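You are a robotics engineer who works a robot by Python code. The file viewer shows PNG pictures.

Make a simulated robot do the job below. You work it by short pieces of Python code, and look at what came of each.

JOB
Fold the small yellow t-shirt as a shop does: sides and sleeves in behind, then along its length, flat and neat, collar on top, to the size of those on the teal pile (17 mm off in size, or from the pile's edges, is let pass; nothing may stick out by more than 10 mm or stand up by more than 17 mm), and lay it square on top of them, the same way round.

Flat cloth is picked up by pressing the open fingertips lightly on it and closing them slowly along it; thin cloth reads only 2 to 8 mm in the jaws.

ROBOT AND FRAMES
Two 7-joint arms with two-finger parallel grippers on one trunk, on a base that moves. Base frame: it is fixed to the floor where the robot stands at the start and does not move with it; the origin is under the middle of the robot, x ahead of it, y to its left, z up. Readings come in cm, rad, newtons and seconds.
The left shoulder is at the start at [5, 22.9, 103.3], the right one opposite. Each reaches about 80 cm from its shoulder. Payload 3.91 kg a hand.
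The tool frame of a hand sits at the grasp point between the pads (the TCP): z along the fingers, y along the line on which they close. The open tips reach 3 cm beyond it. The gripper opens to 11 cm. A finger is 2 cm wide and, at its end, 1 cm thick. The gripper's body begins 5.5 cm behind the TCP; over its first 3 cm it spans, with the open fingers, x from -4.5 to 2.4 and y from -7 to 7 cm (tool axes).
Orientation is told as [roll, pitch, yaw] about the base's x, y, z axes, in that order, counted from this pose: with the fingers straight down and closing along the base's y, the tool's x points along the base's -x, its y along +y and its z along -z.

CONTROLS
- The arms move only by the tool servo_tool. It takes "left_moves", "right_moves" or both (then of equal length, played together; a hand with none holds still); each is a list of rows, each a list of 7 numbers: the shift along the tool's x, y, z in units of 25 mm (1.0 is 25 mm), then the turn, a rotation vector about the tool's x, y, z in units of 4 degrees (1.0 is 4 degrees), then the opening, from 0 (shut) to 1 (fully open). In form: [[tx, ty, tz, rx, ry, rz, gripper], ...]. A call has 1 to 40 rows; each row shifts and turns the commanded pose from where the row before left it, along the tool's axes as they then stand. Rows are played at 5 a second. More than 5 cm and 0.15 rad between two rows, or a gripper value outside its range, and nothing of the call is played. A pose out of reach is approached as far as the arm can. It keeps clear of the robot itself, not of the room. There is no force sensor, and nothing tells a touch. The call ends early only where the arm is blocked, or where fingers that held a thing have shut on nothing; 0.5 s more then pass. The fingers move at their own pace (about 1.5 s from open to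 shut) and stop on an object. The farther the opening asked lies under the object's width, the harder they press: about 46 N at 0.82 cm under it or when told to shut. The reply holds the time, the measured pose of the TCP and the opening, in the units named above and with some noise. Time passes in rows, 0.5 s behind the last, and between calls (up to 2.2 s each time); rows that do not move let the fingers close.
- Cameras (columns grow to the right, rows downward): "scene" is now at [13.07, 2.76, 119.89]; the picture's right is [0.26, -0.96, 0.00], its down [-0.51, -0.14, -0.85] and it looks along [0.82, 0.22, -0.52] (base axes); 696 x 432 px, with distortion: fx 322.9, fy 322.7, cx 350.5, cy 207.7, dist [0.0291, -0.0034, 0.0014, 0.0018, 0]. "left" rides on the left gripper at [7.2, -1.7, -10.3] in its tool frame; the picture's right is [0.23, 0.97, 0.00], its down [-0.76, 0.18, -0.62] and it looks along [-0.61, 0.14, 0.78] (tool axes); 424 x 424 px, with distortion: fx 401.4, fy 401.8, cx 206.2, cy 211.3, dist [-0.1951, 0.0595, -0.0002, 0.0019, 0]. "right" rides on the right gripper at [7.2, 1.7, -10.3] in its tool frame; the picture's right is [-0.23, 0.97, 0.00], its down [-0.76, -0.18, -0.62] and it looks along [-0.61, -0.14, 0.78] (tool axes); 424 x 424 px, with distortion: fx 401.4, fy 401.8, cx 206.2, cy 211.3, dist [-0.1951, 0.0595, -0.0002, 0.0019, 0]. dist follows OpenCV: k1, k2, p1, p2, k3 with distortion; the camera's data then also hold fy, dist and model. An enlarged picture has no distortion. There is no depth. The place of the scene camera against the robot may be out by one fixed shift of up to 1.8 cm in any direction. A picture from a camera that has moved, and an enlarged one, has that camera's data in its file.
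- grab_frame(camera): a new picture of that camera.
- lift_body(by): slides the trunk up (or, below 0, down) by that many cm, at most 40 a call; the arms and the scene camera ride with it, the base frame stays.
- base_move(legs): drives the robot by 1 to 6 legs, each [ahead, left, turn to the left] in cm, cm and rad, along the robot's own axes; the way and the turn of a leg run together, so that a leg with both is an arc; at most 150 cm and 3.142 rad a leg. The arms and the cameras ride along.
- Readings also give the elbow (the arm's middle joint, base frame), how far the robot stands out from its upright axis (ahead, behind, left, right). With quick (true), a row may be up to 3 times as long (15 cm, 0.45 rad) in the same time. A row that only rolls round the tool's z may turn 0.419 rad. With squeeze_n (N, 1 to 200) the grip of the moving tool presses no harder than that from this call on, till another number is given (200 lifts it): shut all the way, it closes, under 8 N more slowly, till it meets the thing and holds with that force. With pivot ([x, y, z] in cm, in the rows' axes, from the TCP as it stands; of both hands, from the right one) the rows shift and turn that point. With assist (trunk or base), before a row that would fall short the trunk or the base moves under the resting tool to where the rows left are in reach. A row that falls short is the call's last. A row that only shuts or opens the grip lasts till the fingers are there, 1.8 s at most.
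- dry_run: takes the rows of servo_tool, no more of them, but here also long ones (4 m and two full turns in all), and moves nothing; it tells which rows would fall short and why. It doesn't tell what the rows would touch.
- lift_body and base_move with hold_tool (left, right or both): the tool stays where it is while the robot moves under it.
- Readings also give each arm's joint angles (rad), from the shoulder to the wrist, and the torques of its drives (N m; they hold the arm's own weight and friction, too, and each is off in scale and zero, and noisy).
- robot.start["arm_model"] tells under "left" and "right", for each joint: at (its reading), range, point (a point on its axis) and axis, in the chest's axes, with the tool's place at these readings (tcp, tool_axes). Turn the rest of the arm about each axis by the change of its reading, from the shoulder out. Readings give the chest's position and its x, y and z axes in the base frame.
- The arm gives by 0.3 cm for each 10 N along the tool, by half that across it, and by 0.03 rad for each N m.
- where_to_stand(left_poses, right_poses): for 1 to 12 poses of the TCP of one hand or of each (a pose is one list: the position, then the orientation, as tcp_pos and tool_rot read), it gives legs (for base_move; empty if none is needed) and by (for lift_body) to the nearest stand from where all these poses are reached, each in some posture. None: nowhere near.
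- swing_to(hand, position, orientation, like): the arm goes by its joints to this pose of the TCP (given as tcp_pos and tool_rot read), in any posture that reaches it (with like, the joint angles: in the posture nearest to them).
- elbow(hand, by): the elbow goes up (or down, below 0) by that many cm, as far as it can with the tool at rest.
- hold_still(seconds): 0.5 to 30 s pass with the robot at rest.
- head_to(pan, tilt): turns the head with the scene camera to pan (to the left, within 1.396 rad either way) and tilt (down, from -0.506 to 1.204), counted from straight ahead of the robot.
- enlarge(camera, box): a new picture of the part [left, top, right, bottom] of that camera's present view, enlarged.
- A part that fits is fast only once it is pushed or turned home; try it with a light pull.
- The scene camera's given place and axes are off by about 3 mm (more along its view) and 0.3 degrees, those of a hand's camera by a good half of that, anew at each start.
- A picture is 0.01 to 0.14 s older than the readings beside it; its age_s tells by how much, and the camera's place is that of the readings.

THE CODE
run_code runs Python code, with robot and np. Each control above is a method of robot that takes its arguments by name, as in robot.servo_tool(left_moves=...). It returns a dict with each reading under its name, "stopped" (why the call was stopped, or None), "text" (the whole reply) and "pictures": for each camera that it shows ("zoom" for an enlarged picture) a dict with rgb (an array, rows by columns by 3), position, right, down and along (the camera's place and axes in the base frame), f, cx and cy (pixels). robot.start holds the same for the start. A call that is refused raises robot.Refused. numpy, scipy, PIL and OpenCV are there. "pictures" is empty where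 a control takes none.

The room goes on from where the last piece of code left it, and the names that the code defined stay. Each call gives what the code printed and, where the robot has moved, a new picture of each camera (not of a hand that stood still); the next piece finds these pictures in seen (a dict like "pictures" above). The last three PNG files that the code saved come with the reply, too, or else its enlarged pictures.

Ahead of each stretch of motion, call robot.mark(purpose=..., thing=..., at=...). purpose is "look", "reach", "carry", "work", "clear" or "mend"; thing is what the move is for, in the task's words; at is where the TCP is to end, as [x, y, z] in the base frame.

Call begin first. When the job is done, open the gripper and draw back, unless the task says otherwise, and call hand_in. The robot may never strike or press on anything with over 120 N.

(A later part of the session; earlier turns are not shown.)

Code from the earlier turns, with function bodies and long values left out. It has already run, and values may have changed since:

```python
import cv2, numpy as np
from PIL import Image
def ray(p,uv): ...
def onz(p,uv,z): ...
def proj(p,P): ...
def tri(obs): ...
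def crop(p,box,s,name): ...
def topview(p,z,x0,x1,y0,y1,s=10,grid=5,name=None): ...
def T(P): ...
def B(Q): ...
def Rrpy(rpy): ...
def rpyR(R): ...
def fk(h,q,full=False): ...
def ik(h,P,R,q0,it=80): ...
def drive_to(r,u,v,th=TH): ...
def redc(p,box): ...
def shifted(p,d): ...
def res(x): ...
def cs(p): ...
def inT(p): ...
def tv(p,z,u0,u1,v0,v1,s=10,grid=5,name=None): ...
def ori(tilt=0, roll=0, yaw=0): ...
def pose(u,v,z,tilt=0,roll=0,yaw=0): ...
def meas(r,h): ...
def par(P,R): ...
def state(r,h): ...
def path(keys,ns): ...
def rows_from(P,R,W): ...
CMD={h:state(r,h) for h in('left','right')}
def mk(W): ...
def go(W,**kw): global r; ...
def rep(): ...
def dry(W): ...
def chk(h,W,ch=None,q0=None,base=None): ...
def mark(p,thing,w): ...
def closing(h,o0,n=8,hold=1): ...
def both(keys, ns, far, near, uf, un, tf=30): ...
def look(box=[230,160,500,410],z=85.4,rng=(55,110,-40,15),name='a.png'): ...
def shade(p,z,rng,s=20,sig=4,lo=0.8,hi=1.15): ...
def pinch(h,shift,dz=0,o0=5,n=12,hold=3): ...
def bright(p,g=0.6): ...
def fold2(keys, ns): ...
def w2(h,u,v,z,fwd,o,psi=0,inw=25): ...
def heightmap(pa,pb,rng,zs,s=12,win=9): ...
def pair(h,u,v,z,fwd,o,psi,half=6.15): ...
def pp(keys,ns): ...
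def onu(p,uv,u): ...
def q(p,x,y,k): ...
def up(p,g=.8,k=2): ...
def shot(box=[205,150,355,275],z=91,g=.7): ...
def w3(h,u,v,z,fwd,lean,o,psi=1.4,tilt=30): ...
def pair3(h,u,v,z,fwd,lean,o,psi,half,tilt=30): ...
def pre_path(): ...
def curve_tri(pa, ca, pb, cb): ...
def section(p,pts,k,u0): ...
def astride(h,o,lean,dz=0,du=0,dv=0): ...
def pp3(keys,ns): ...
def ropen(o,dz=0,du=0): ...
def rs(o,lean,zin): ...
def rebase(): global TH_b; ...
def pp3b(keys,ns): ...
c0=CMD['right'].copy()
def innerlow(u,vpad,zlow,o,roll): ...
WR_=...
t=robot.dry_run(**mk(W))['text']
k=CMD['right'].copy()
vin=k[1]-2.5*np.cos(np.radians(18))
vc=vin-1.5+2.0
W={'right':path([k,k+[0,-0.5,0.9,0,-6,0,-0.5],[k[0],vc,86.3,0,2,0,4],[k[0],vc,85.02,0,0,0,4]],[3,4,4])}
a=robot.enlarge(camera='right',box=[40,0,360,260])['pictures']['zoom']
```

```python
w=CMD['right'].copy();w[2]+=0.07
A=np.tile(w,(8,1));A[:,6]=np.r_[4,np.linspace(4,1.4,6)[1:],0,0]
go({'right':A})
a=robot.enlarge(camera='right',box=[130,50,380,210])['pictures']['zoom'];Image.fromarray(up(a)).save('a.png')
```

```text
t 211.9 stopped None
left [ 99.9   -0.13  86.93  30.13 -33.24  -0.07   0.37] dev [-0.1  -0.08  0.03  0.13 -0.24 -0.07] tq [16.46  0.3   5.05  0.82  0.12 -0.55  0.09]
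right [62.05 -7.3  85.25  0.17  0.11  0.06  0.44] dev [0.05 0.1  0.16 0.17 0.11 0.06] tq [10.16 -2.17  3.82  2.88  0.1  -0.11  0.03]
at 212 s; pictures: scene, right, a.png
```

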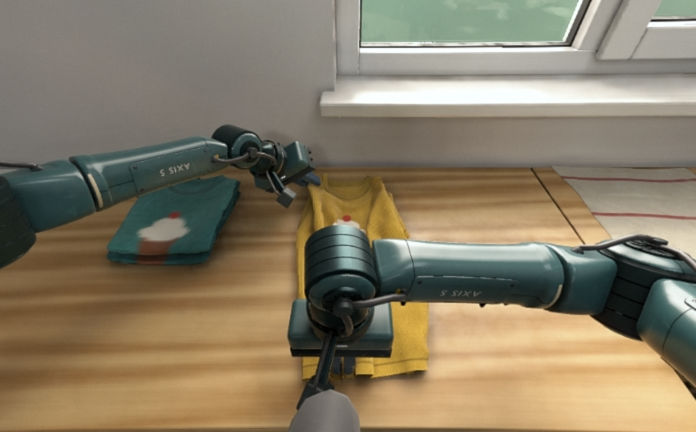

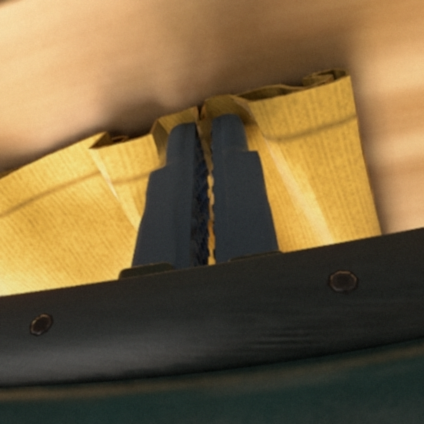

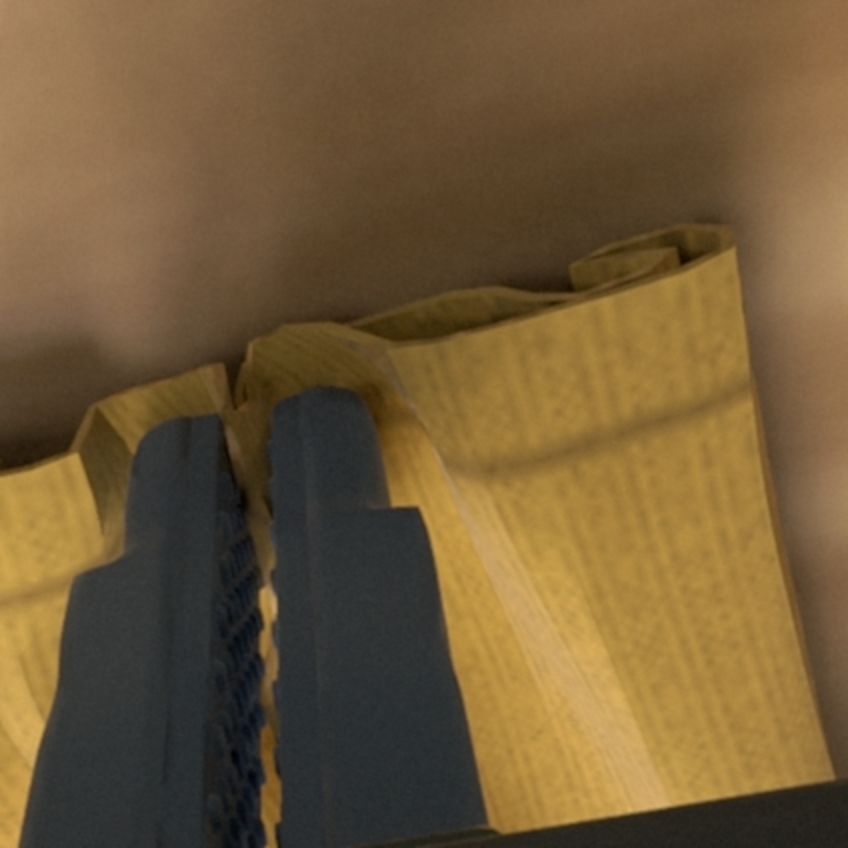

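```python
def side(keys,ns):
    # keys: v far, v near, z far, z near, roll far, roll near, opening
    return {'left':path([CMD['left']]+[[UF,a,c,30,e,0,o] for a,b,c,d,e,f,o in keys],ns),'right':path([CMD['right']]+[[UN,b,d,0,f,0,o] for a,b,c,d,e,f,o in keys],ns)}
UF,UN=98.9,60.2
W=side([(-4,-8,95,93,-30,-8,0),(-14,-15,108,105,-35,-18,0),(-24,-24,118.5,115.5,-45,-25,0),(-28,-28,121.5,118.5,-50,-28,0)],[7,7,7,5])
W2=side([(-26,-26,117.5,114.5,-48,-28,0),(-12,-12,100,98,-36,-28,0),(0.5,0.5,86.5,86.1,-29,-29,0)],[1,1,1])
t=robot.dry_run(**mk({h:np.vstack([W[h],W2[h]]) for h in W}))['text'];print(t)
if 'every row' in t:
    mark('mend','left side and sleeve of the yellow t-shirt, folded in behind again',W2['left'][-1])
    go(W)
```

```text
every row is in reach
t 218.4 stopped None
left [ 98.88 -27.99 121.55  29.72 -49.63   0.07   0.37] dev [-0.02  0.01  0.05 -0.28  0.37  0.07] tq [16.43  2.73  1.39  1.08  0.24 -0.83  0.13]
right [ 60.22 -28.   118.46   0.05 -28.02   0.1    0.41] dev [ 0.02  0.   -0.04  0.05 -0.02  0.1 ] tq [ 8.3  -2.49  3.08 -3.81 -0.05  0.46  0.07]
at 218 s; pictures: scene, right, left
```

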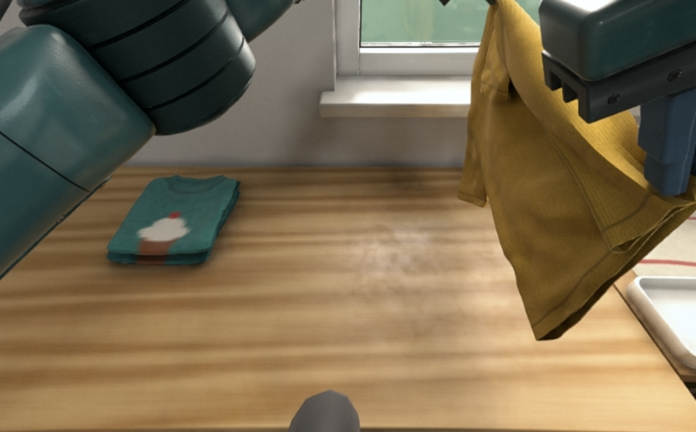

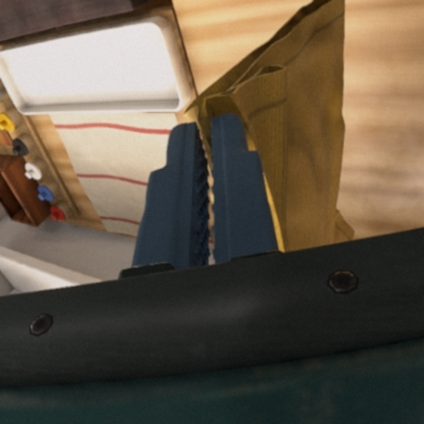

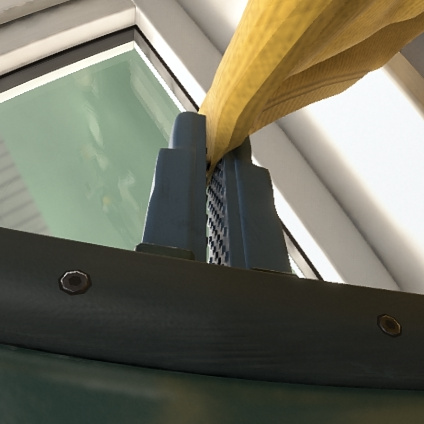

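```python
a=robot.enlarge(camera='scene',box=[440,0,600,220])['pictures']['zoom'];b=robot.enlarge(camera='scene',box=[510,150,696,350])['pictures']['zoom']
Z45=cs(a);Z46=cs(b)
Image.fromarray(bright(a,.6)).resize((1392,868),Image.BICUBIC).save('a.png');Image.fromarray(bright(b,.6)).resize((1392,868),Image.BICUBIC).save('b.png')
c=robot.enlarge(camera='right',box=[170,0,370,200])['pictures']['zoom'];Image.fromarray(up(c,.6)).save('c.png')
```

```text
at 221 s; pictures: a.png, b.png, c.png
```

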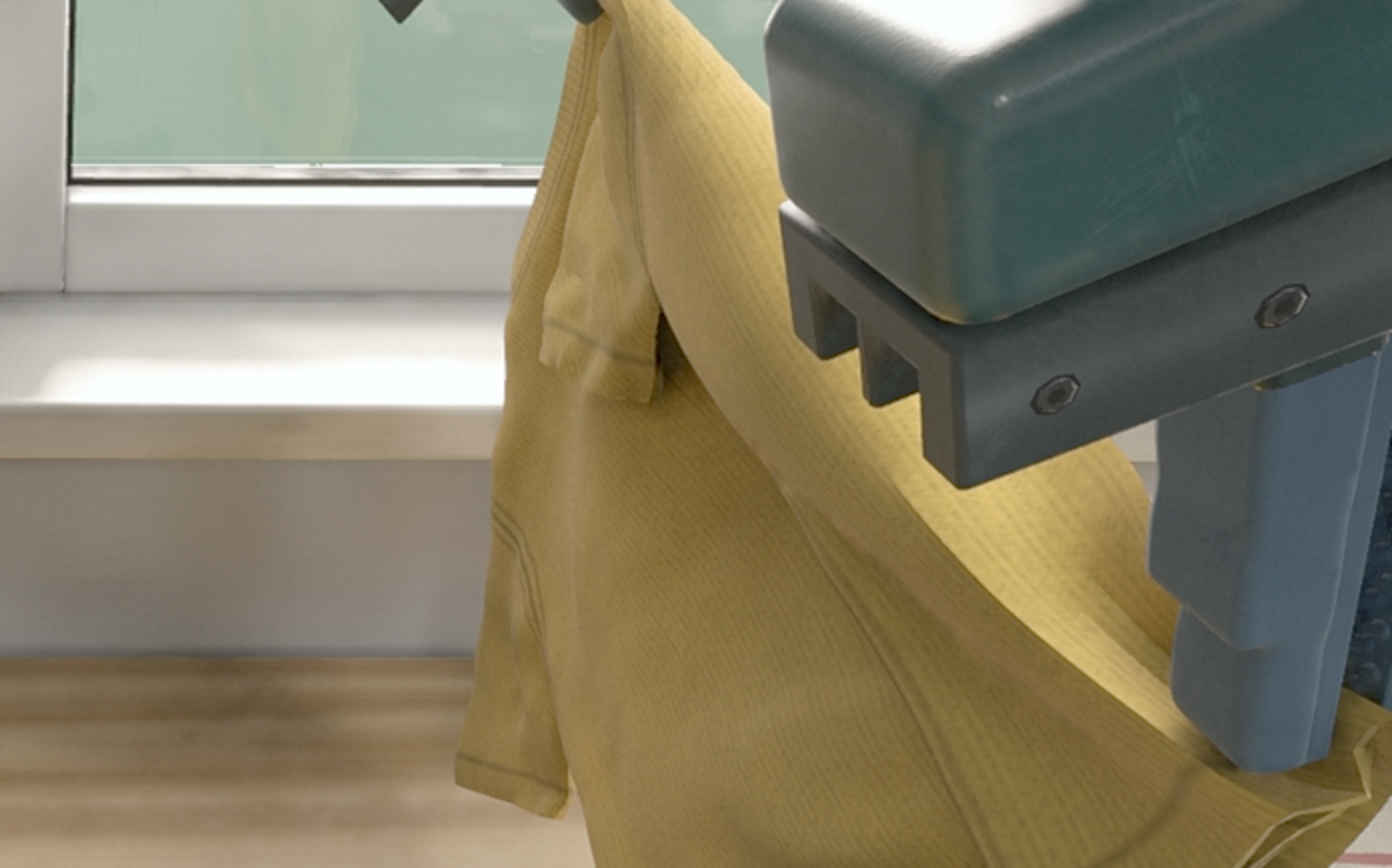

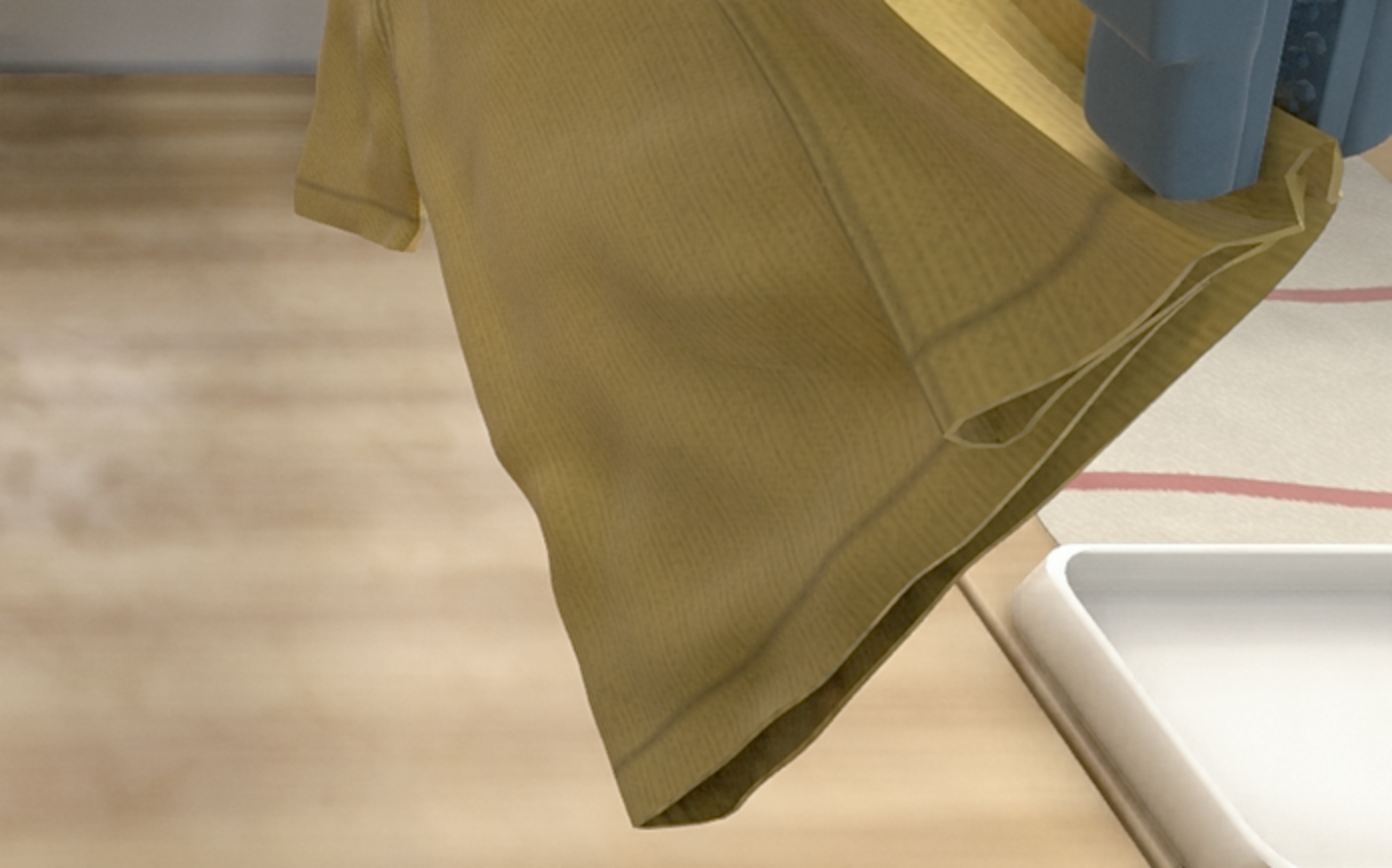

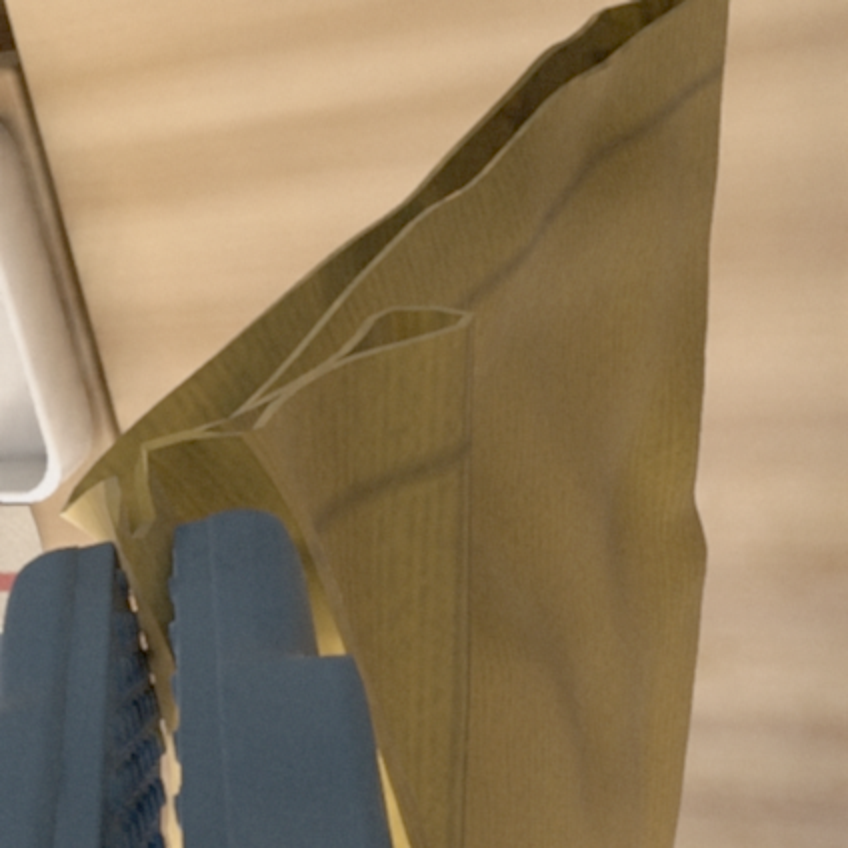

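```python
c=robot.grab_frame(camera='scene')['pictures']['scene']
Image.fromarray(c['rgb']).resize((1392,864),Image.BICUBIC).save('s.png')
for h in('left','right'):
    p=robot.grab_frame(camera=h)['pictures'][h]
    Image.fromarray(p['rgb']).resize((848,848),Image.BICUBIC).save(h+'.png')
rep()
```

```text
t 218.4 stopped None
left [ 98.88 -27.99 121.55  29.72 -49.63   0.07   0.37] dev [-0.02  0.01  0.05 -0.28  0.37  0.07] tq [16.43  2.73  1.39  1.08  0.24 -0.83  0.13]
right [ 60.22 -28.   118.46   0.05 -28.02   0.1    0.41] dev [ 0.02  0.   -0.04  0.05 -0.02  0.1 ] tq [ 8.3  -2.49  3.08 -3.81 -0.05  0.46  0.07]
at 221 s; pictures: s.png, left.png, right.png
```

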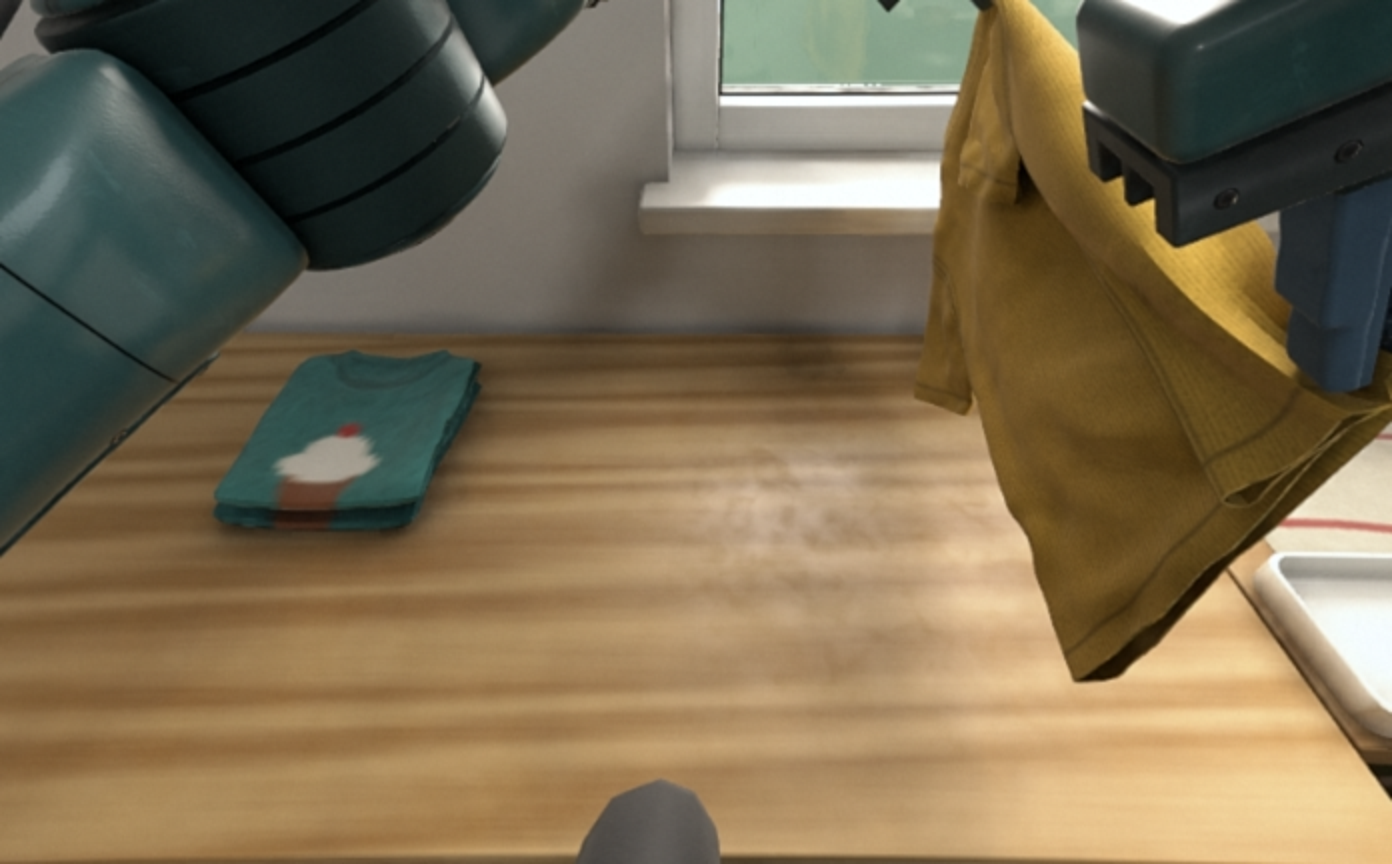

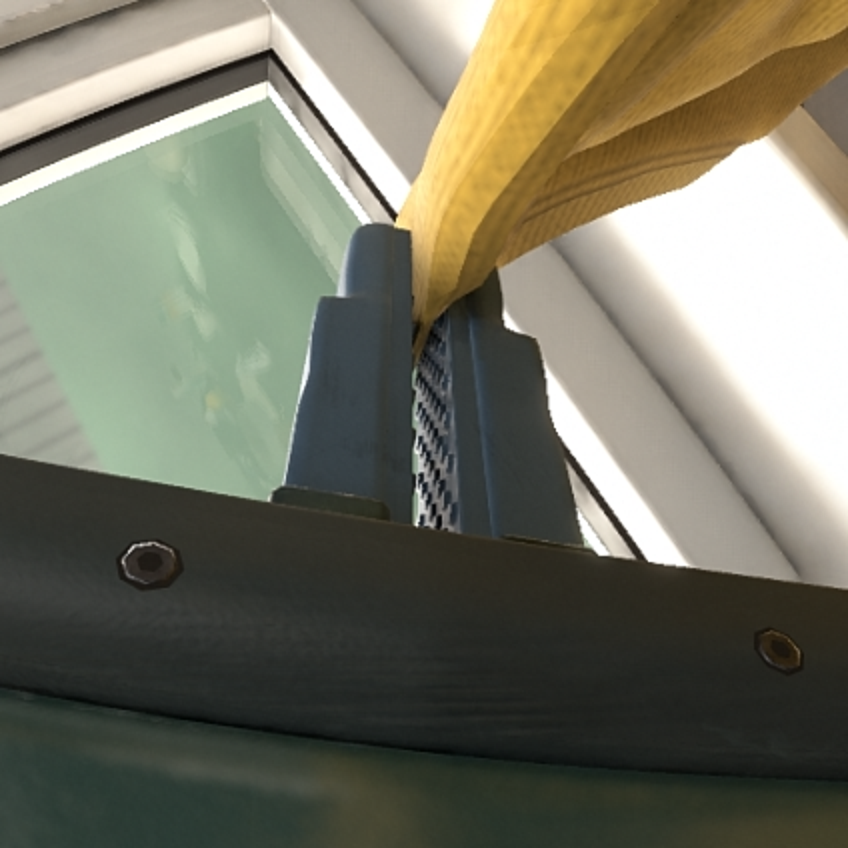

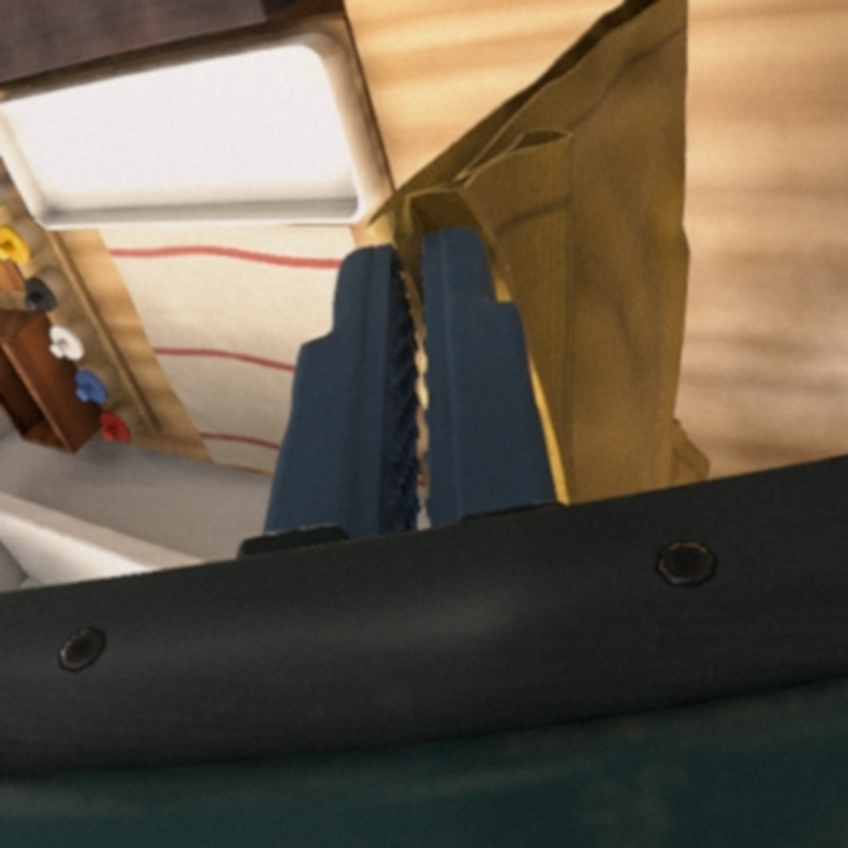

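```python
for v,z,ro in[(-32,121,-55),(-34,121,-60),(-36,120,-62),(-34,118,-60),(-36,118,-65)]:
    W=side([(v,v-3,z,z-3,ro,-28,0)],[5])
    print(v,z,ro);dry(W)
```

```text
-32 121 -55
left hand would fall short: row 3, 5 (row 3: joint 2 at its end (1 is at the shoulder); short by 0.8 cm and 0.017 rad; the last pose is in reach with the trunk moved by 5.0 cm; with assist the robot looks for a place from which the rows are in reach)
-34 121 -60
left hand would fall short: row 3, 4 (row 3: joint 2 at its end (1 is at the shoulder); short by 1.5 cm and 0.035 rad; the last pose is in reach with the trunk moved by 10.0 cm; with assist the robot looks for a place from which the rows are in reach)
-36 120 -62
left hand would fall short: row 3, 4 (row 3: joint 2 at its end (1 is at the shoulder); short by 2.5 cm and 0.052 rad; no clear posture reaches the last pose from here; it does with the base 10.0 cm ahead and 0.0 to the left; with assist the robot looks for a place from which the rows are in reach)
-34 118 -60
left hand would fall short: row 4 (row 4: joint 2 at its end (1 is at the shoulder); short by 1.7 cm and 0.035 rad; the last pose is in reach with the trunk moved by 5.0 cm; with assist the robot looks for a place from which the rows are in reach)
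-36 118 -65
left hand would fall short: row 3, 4 (row 3: joint 2 at its end (1 is at the shoulder); short by 0.9 cm and 0.017 rad; no clear posture reaches the last pose from here; it does with the base 10.0 cm ahead and 0.0 to the left; with assist the robot looks for a place from which the rows are in reach)
at 221 s; pictures: scene
```

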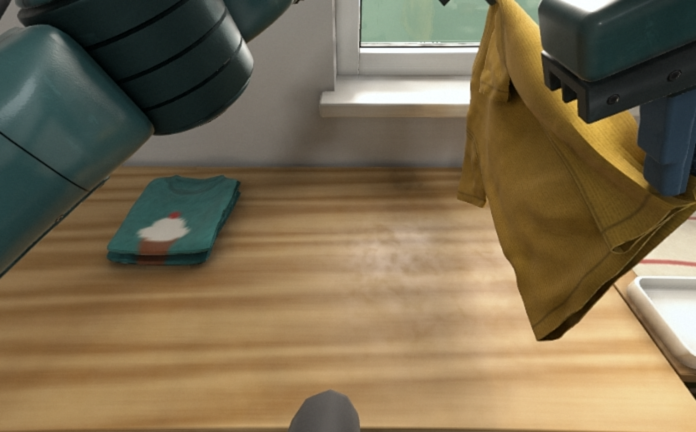

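```python
K=[(-26.5,-26.8,118.3,115.3,-48,-28,0),(-22.8,-23.5,116,113,-44,-28,0),(-20.8,-21.5,111,107.7,-41,-28,0),(-13.5,-14.5,101.5,99,-36,-27,0),(-3,-4.5,91,89.8,-31,-23,0),(2.5,1,87.7,87,-29,-19,0),(6,4.5,86.5,86.1,-29,-16,0)]
W=side(K,[3,3,3,5,6,3,3]);dry(W)
for ro in(-24,-20):
    K2=K[:-2]+[(2.5,1,87.7,87,-29,ro,0),(6,4.5,86.5,86.1,-29,ro,0)]
    dry(side(K2,[3,3,3,5,6,3,3]))
```

```text
every row is in reach
every row is in reach
every row is in reach
at 221 s; pictures: scene
```

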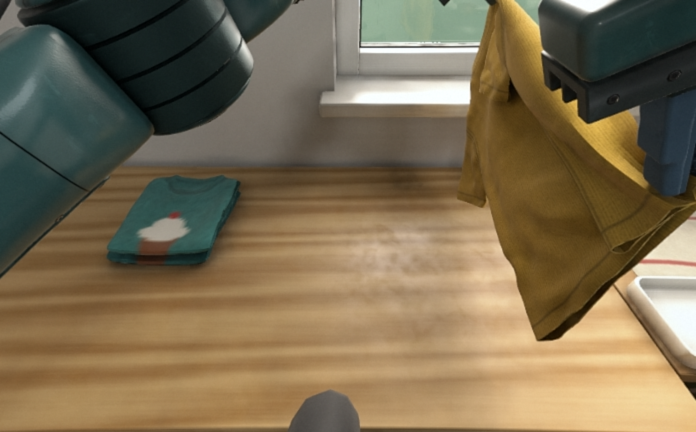

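```python
K=[(-26.5,-26.5,118.3,115.3,-48,-28,0),(-22.8,-22.8,116,113,-44,-28,0),(-20.5,-20.5,111,107.7,-41,-28,0),(-13.2,-13.5,101.5,99,-36,-27,0),(-2.5,-3,91,89.8,-31,-25,0),(3,2.5,87.7,87,-29,-23,0),(6.5,6,86.5,86.1,-29,-22,0)]
W=side(K,[3,3,3,5,6,3,3]);dry(W)
mark('mend','small yellow t-shirt: lay it down with its left side folded in behind',W['left'][-1])
WD=W
go({h:WD[h][:10] for h in WD})
Z=look([330,100,696,400],85.4,(55,110,-45,10))
```

```text
right hand would fall short: row 26 (row 26: joint 2, 6 at its end (1 is at the shoulder); short by 0.6 cm and 0.0 rad; no clear posture reaches the last pose from here; it does with the base 7.1 cm ahead and 7.1 to the left; it does with the tool turned by [0.157, 0.192, -0.07] rad about the base axes; with assist the robot looks for a place from which the rows are in reach)
t 223.2 stopped None
left [ 98.87 -19.41 109.26  29.99 -39.99  -0.09   0.37] dev [-0.03 -0.04  0.09 -0.01 -0.01 -0.09] tq [17.41  0.28  4.32 -0.7  -0.11 -0.6   0.15]
right [ 60.2  -19.42 105.84  -0.05 -28.13  -0.1    0.41] dev [ 0.   -0.02 -0.09 -0.05 -0.2  -0.1 ] tq [ 9.4   1.06  3.37 -2.82  0.01  0.46  0.02]
at 223 s; pictures: scene, right, left, a.png, z.png
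```

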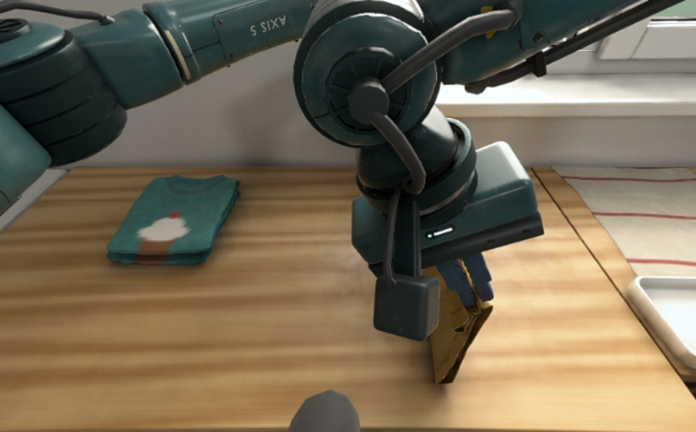

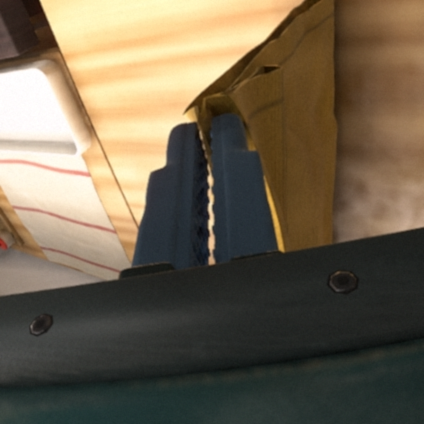

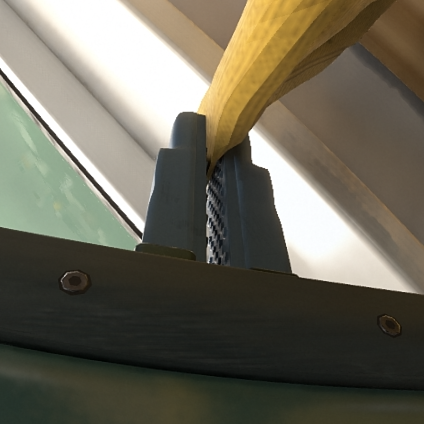

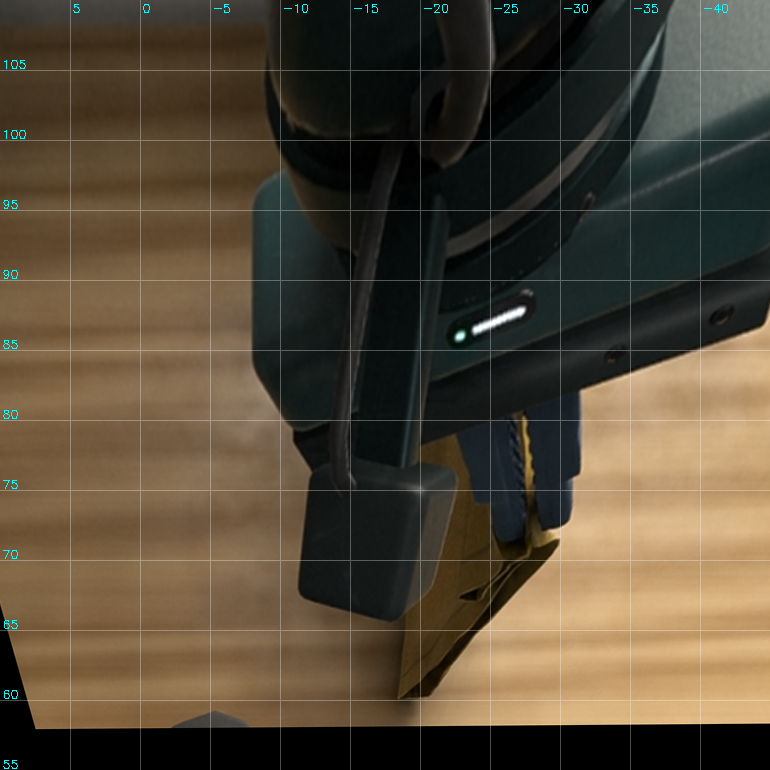

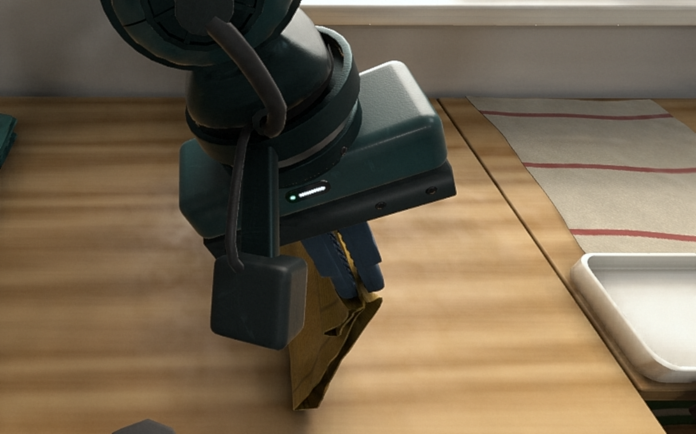

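```python
K=[(-13.2,-13.5,101.5,99,-36,-27,0),(-2.5,-3,91,89.8,-31,-25,0),(3,2.2,87.7,87,-29,-23,0),(6.5,5.3,86.5,86.1,-29,-21,0)]
W=side(K,[4,6,3,3]);t=robot.dry_run(**mk(W))['text'];print(t)
if 'every row' in t:
    go(W)
    Z=look([200,150,520,410],85.4,(55,110,-35,15))
```

```text
every row is in reach
t 228.1 stopped None
left [ 98.84   6.42  86.51  30.04 -29.33  -0.25   0.37] dev [-0.06 -0.08  0.01  0.04 -0.33 -0.25] tq [16.42  0.68  5.12  0.65 -0.05 -0.45  0.08]
right [ 60.25   5.3   86.14  -0.04 -21.2    0.2    0.41] dev [ 0.05  0.    0.04 -0.04 -0.2   0.2 ] tq [10.96 -2.85  4.49  1.57  0.11  0.14  0.1 ]
at 228 s; pictures: scene, right, left, a.png, z.png
```

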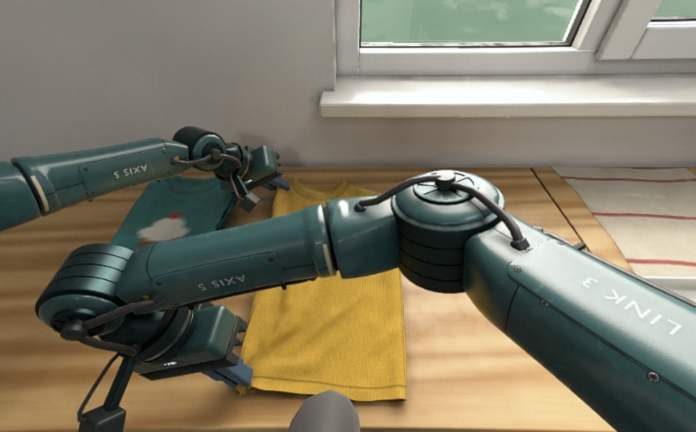

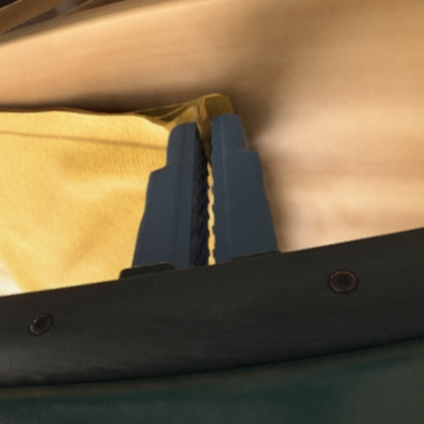

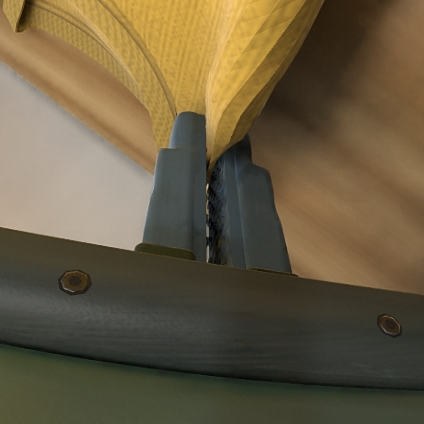

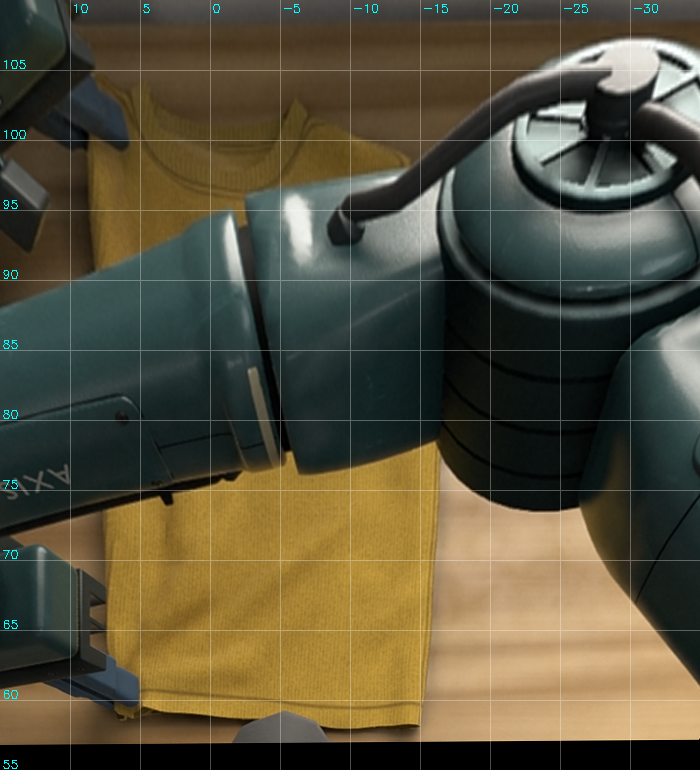

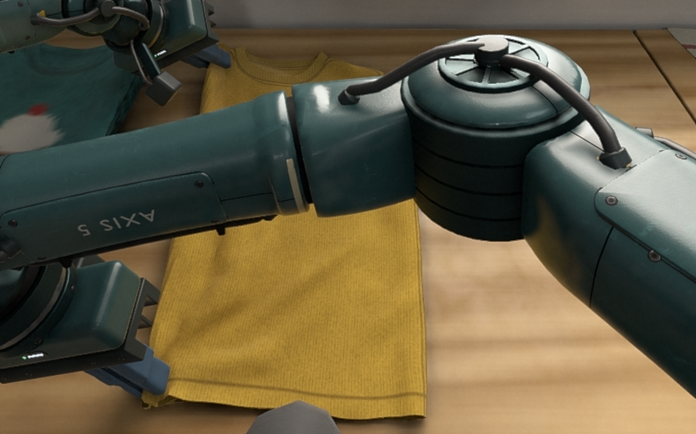

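```python
L=np.array(CMD['left']);R=np.array(CMD['right'])
oL=np.array([L+[0,0,0.35,0,0,0,2.2]]*1);oR=np.array([R+[0,0,0.35,0,0,0,2.2]]*1)
WL=np.vstack([oL,oL,oL,path([oL[0],[98.0,8.3,89.8,30,-24,0,2.6],[94,9.5,96,28,-12,0,3.5],[86,10,101,20,-4,0,4.5],[74,10,102,10,0,0,5]],[3,3,4,5])])
WR=np.vstack([oR,oR,oR,path([oR[0],[60.2,6.2,89.5,0,-14,0,2.6],[61,3,96,0,-5,0,3.5],[67,-11,101,6,0,0,4.5],[77,-26,103,15,0,0,5]],[3,3,4,5])])
W={'left':WL,'right':WR}
t=robot.dry_run(**mk(W))['text'];print(t)
if 'every row' in t:
    mark('clear','small yellow t-shirt',WL[-1])
    go(W)
    Z=look([230,160,500,410],85.4,(55,110,-35,15))
```

```text
every row is in reach
t 232.4 stopped None
left [ 73.85   9.97 102.1    9.97   0.03   0.17   5.07] dev [-0.15 -0.03  0.1  -0.03  0.03  0.17] tq [10.62 -1.83  4.93 -1.66 -0.02  0.05  0.  ]
right [ 77.   -25.96 103.04  14.9    0.03  -0.1    4.93] dev [ 0.    0.04  0.04 -0.1   0.03 -0.1 ] tq [12.35 -0.27  5.37 -0.2  -0.34 -0.11  0.05]
at 232 s; pictures: scene, right, left, a.png, z.png
```

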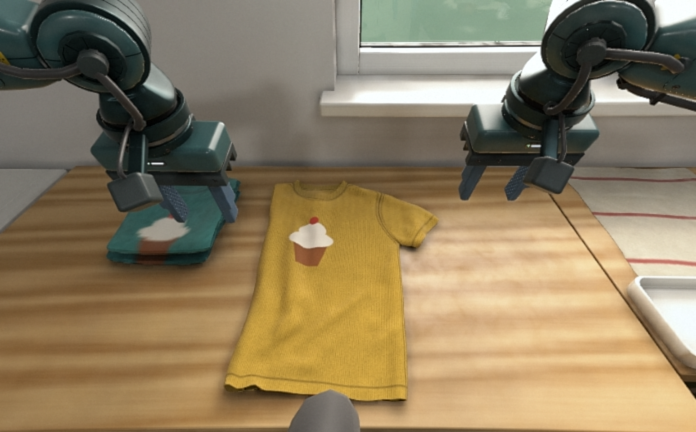

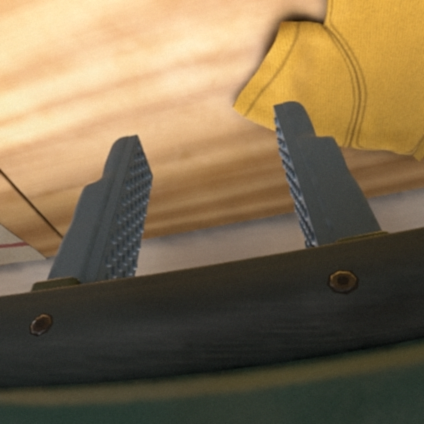

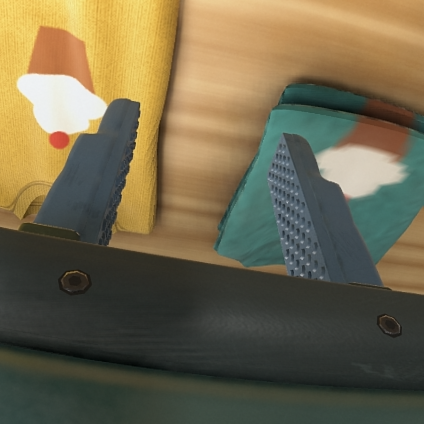

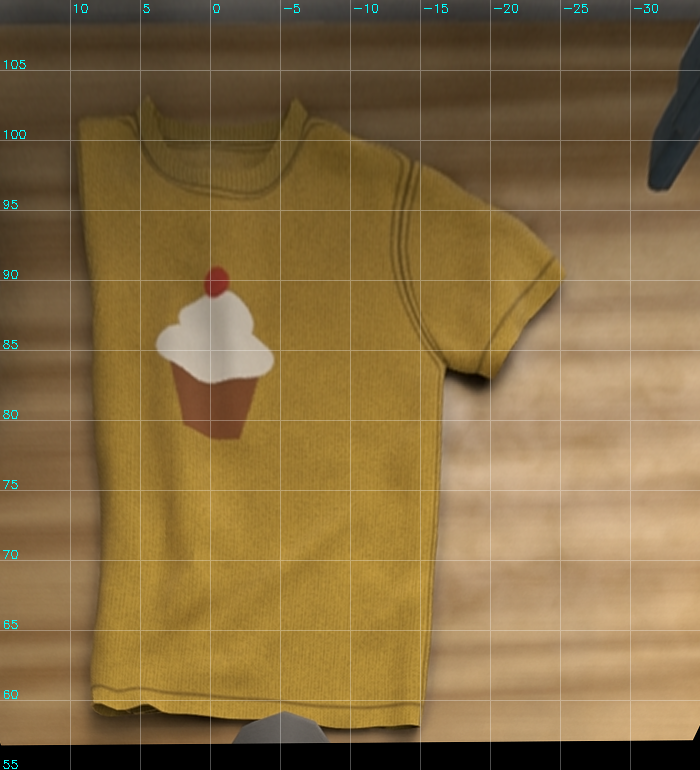

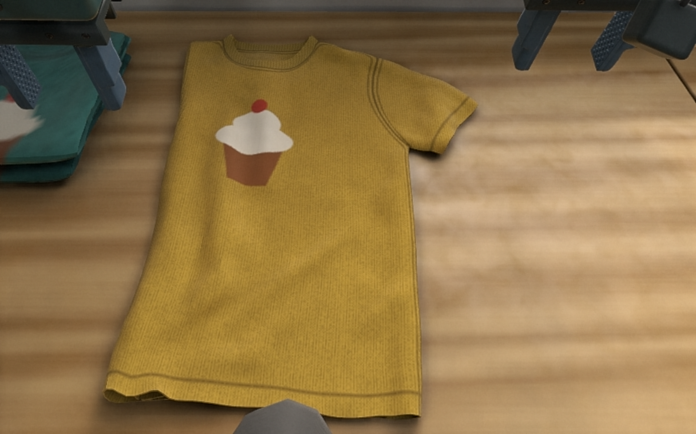

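```python
Lz=robot.enlarge(camera='left',box=[0,0,260,260])['pictures']['zoom']
S1=cs(robot.enlarge(camera='scene',box=[255,165,445,283])['pictures']['zoom'])
S2=cs(robot.enlarge(camera='scene',box=[215,300,425,430])['pictures']['zoom'])
print(Lz['rgb'].shape,S1['rgb'].shape,S2['rgb'].shape)
for n,p in(('l.png',Lz),('s1.png',S1),('s2.png',S2)):
    a=p['rgb'];Image.fromarray(a).resize((a.shape[1]*2,a.shape[0]*2),Image.BICUBIC).save(n)
```

```text
(424, 424, 3) (434, 696, 3) (434, 696, 3)
at 232 s; pictures: l.png, s1.png, s2.png
```

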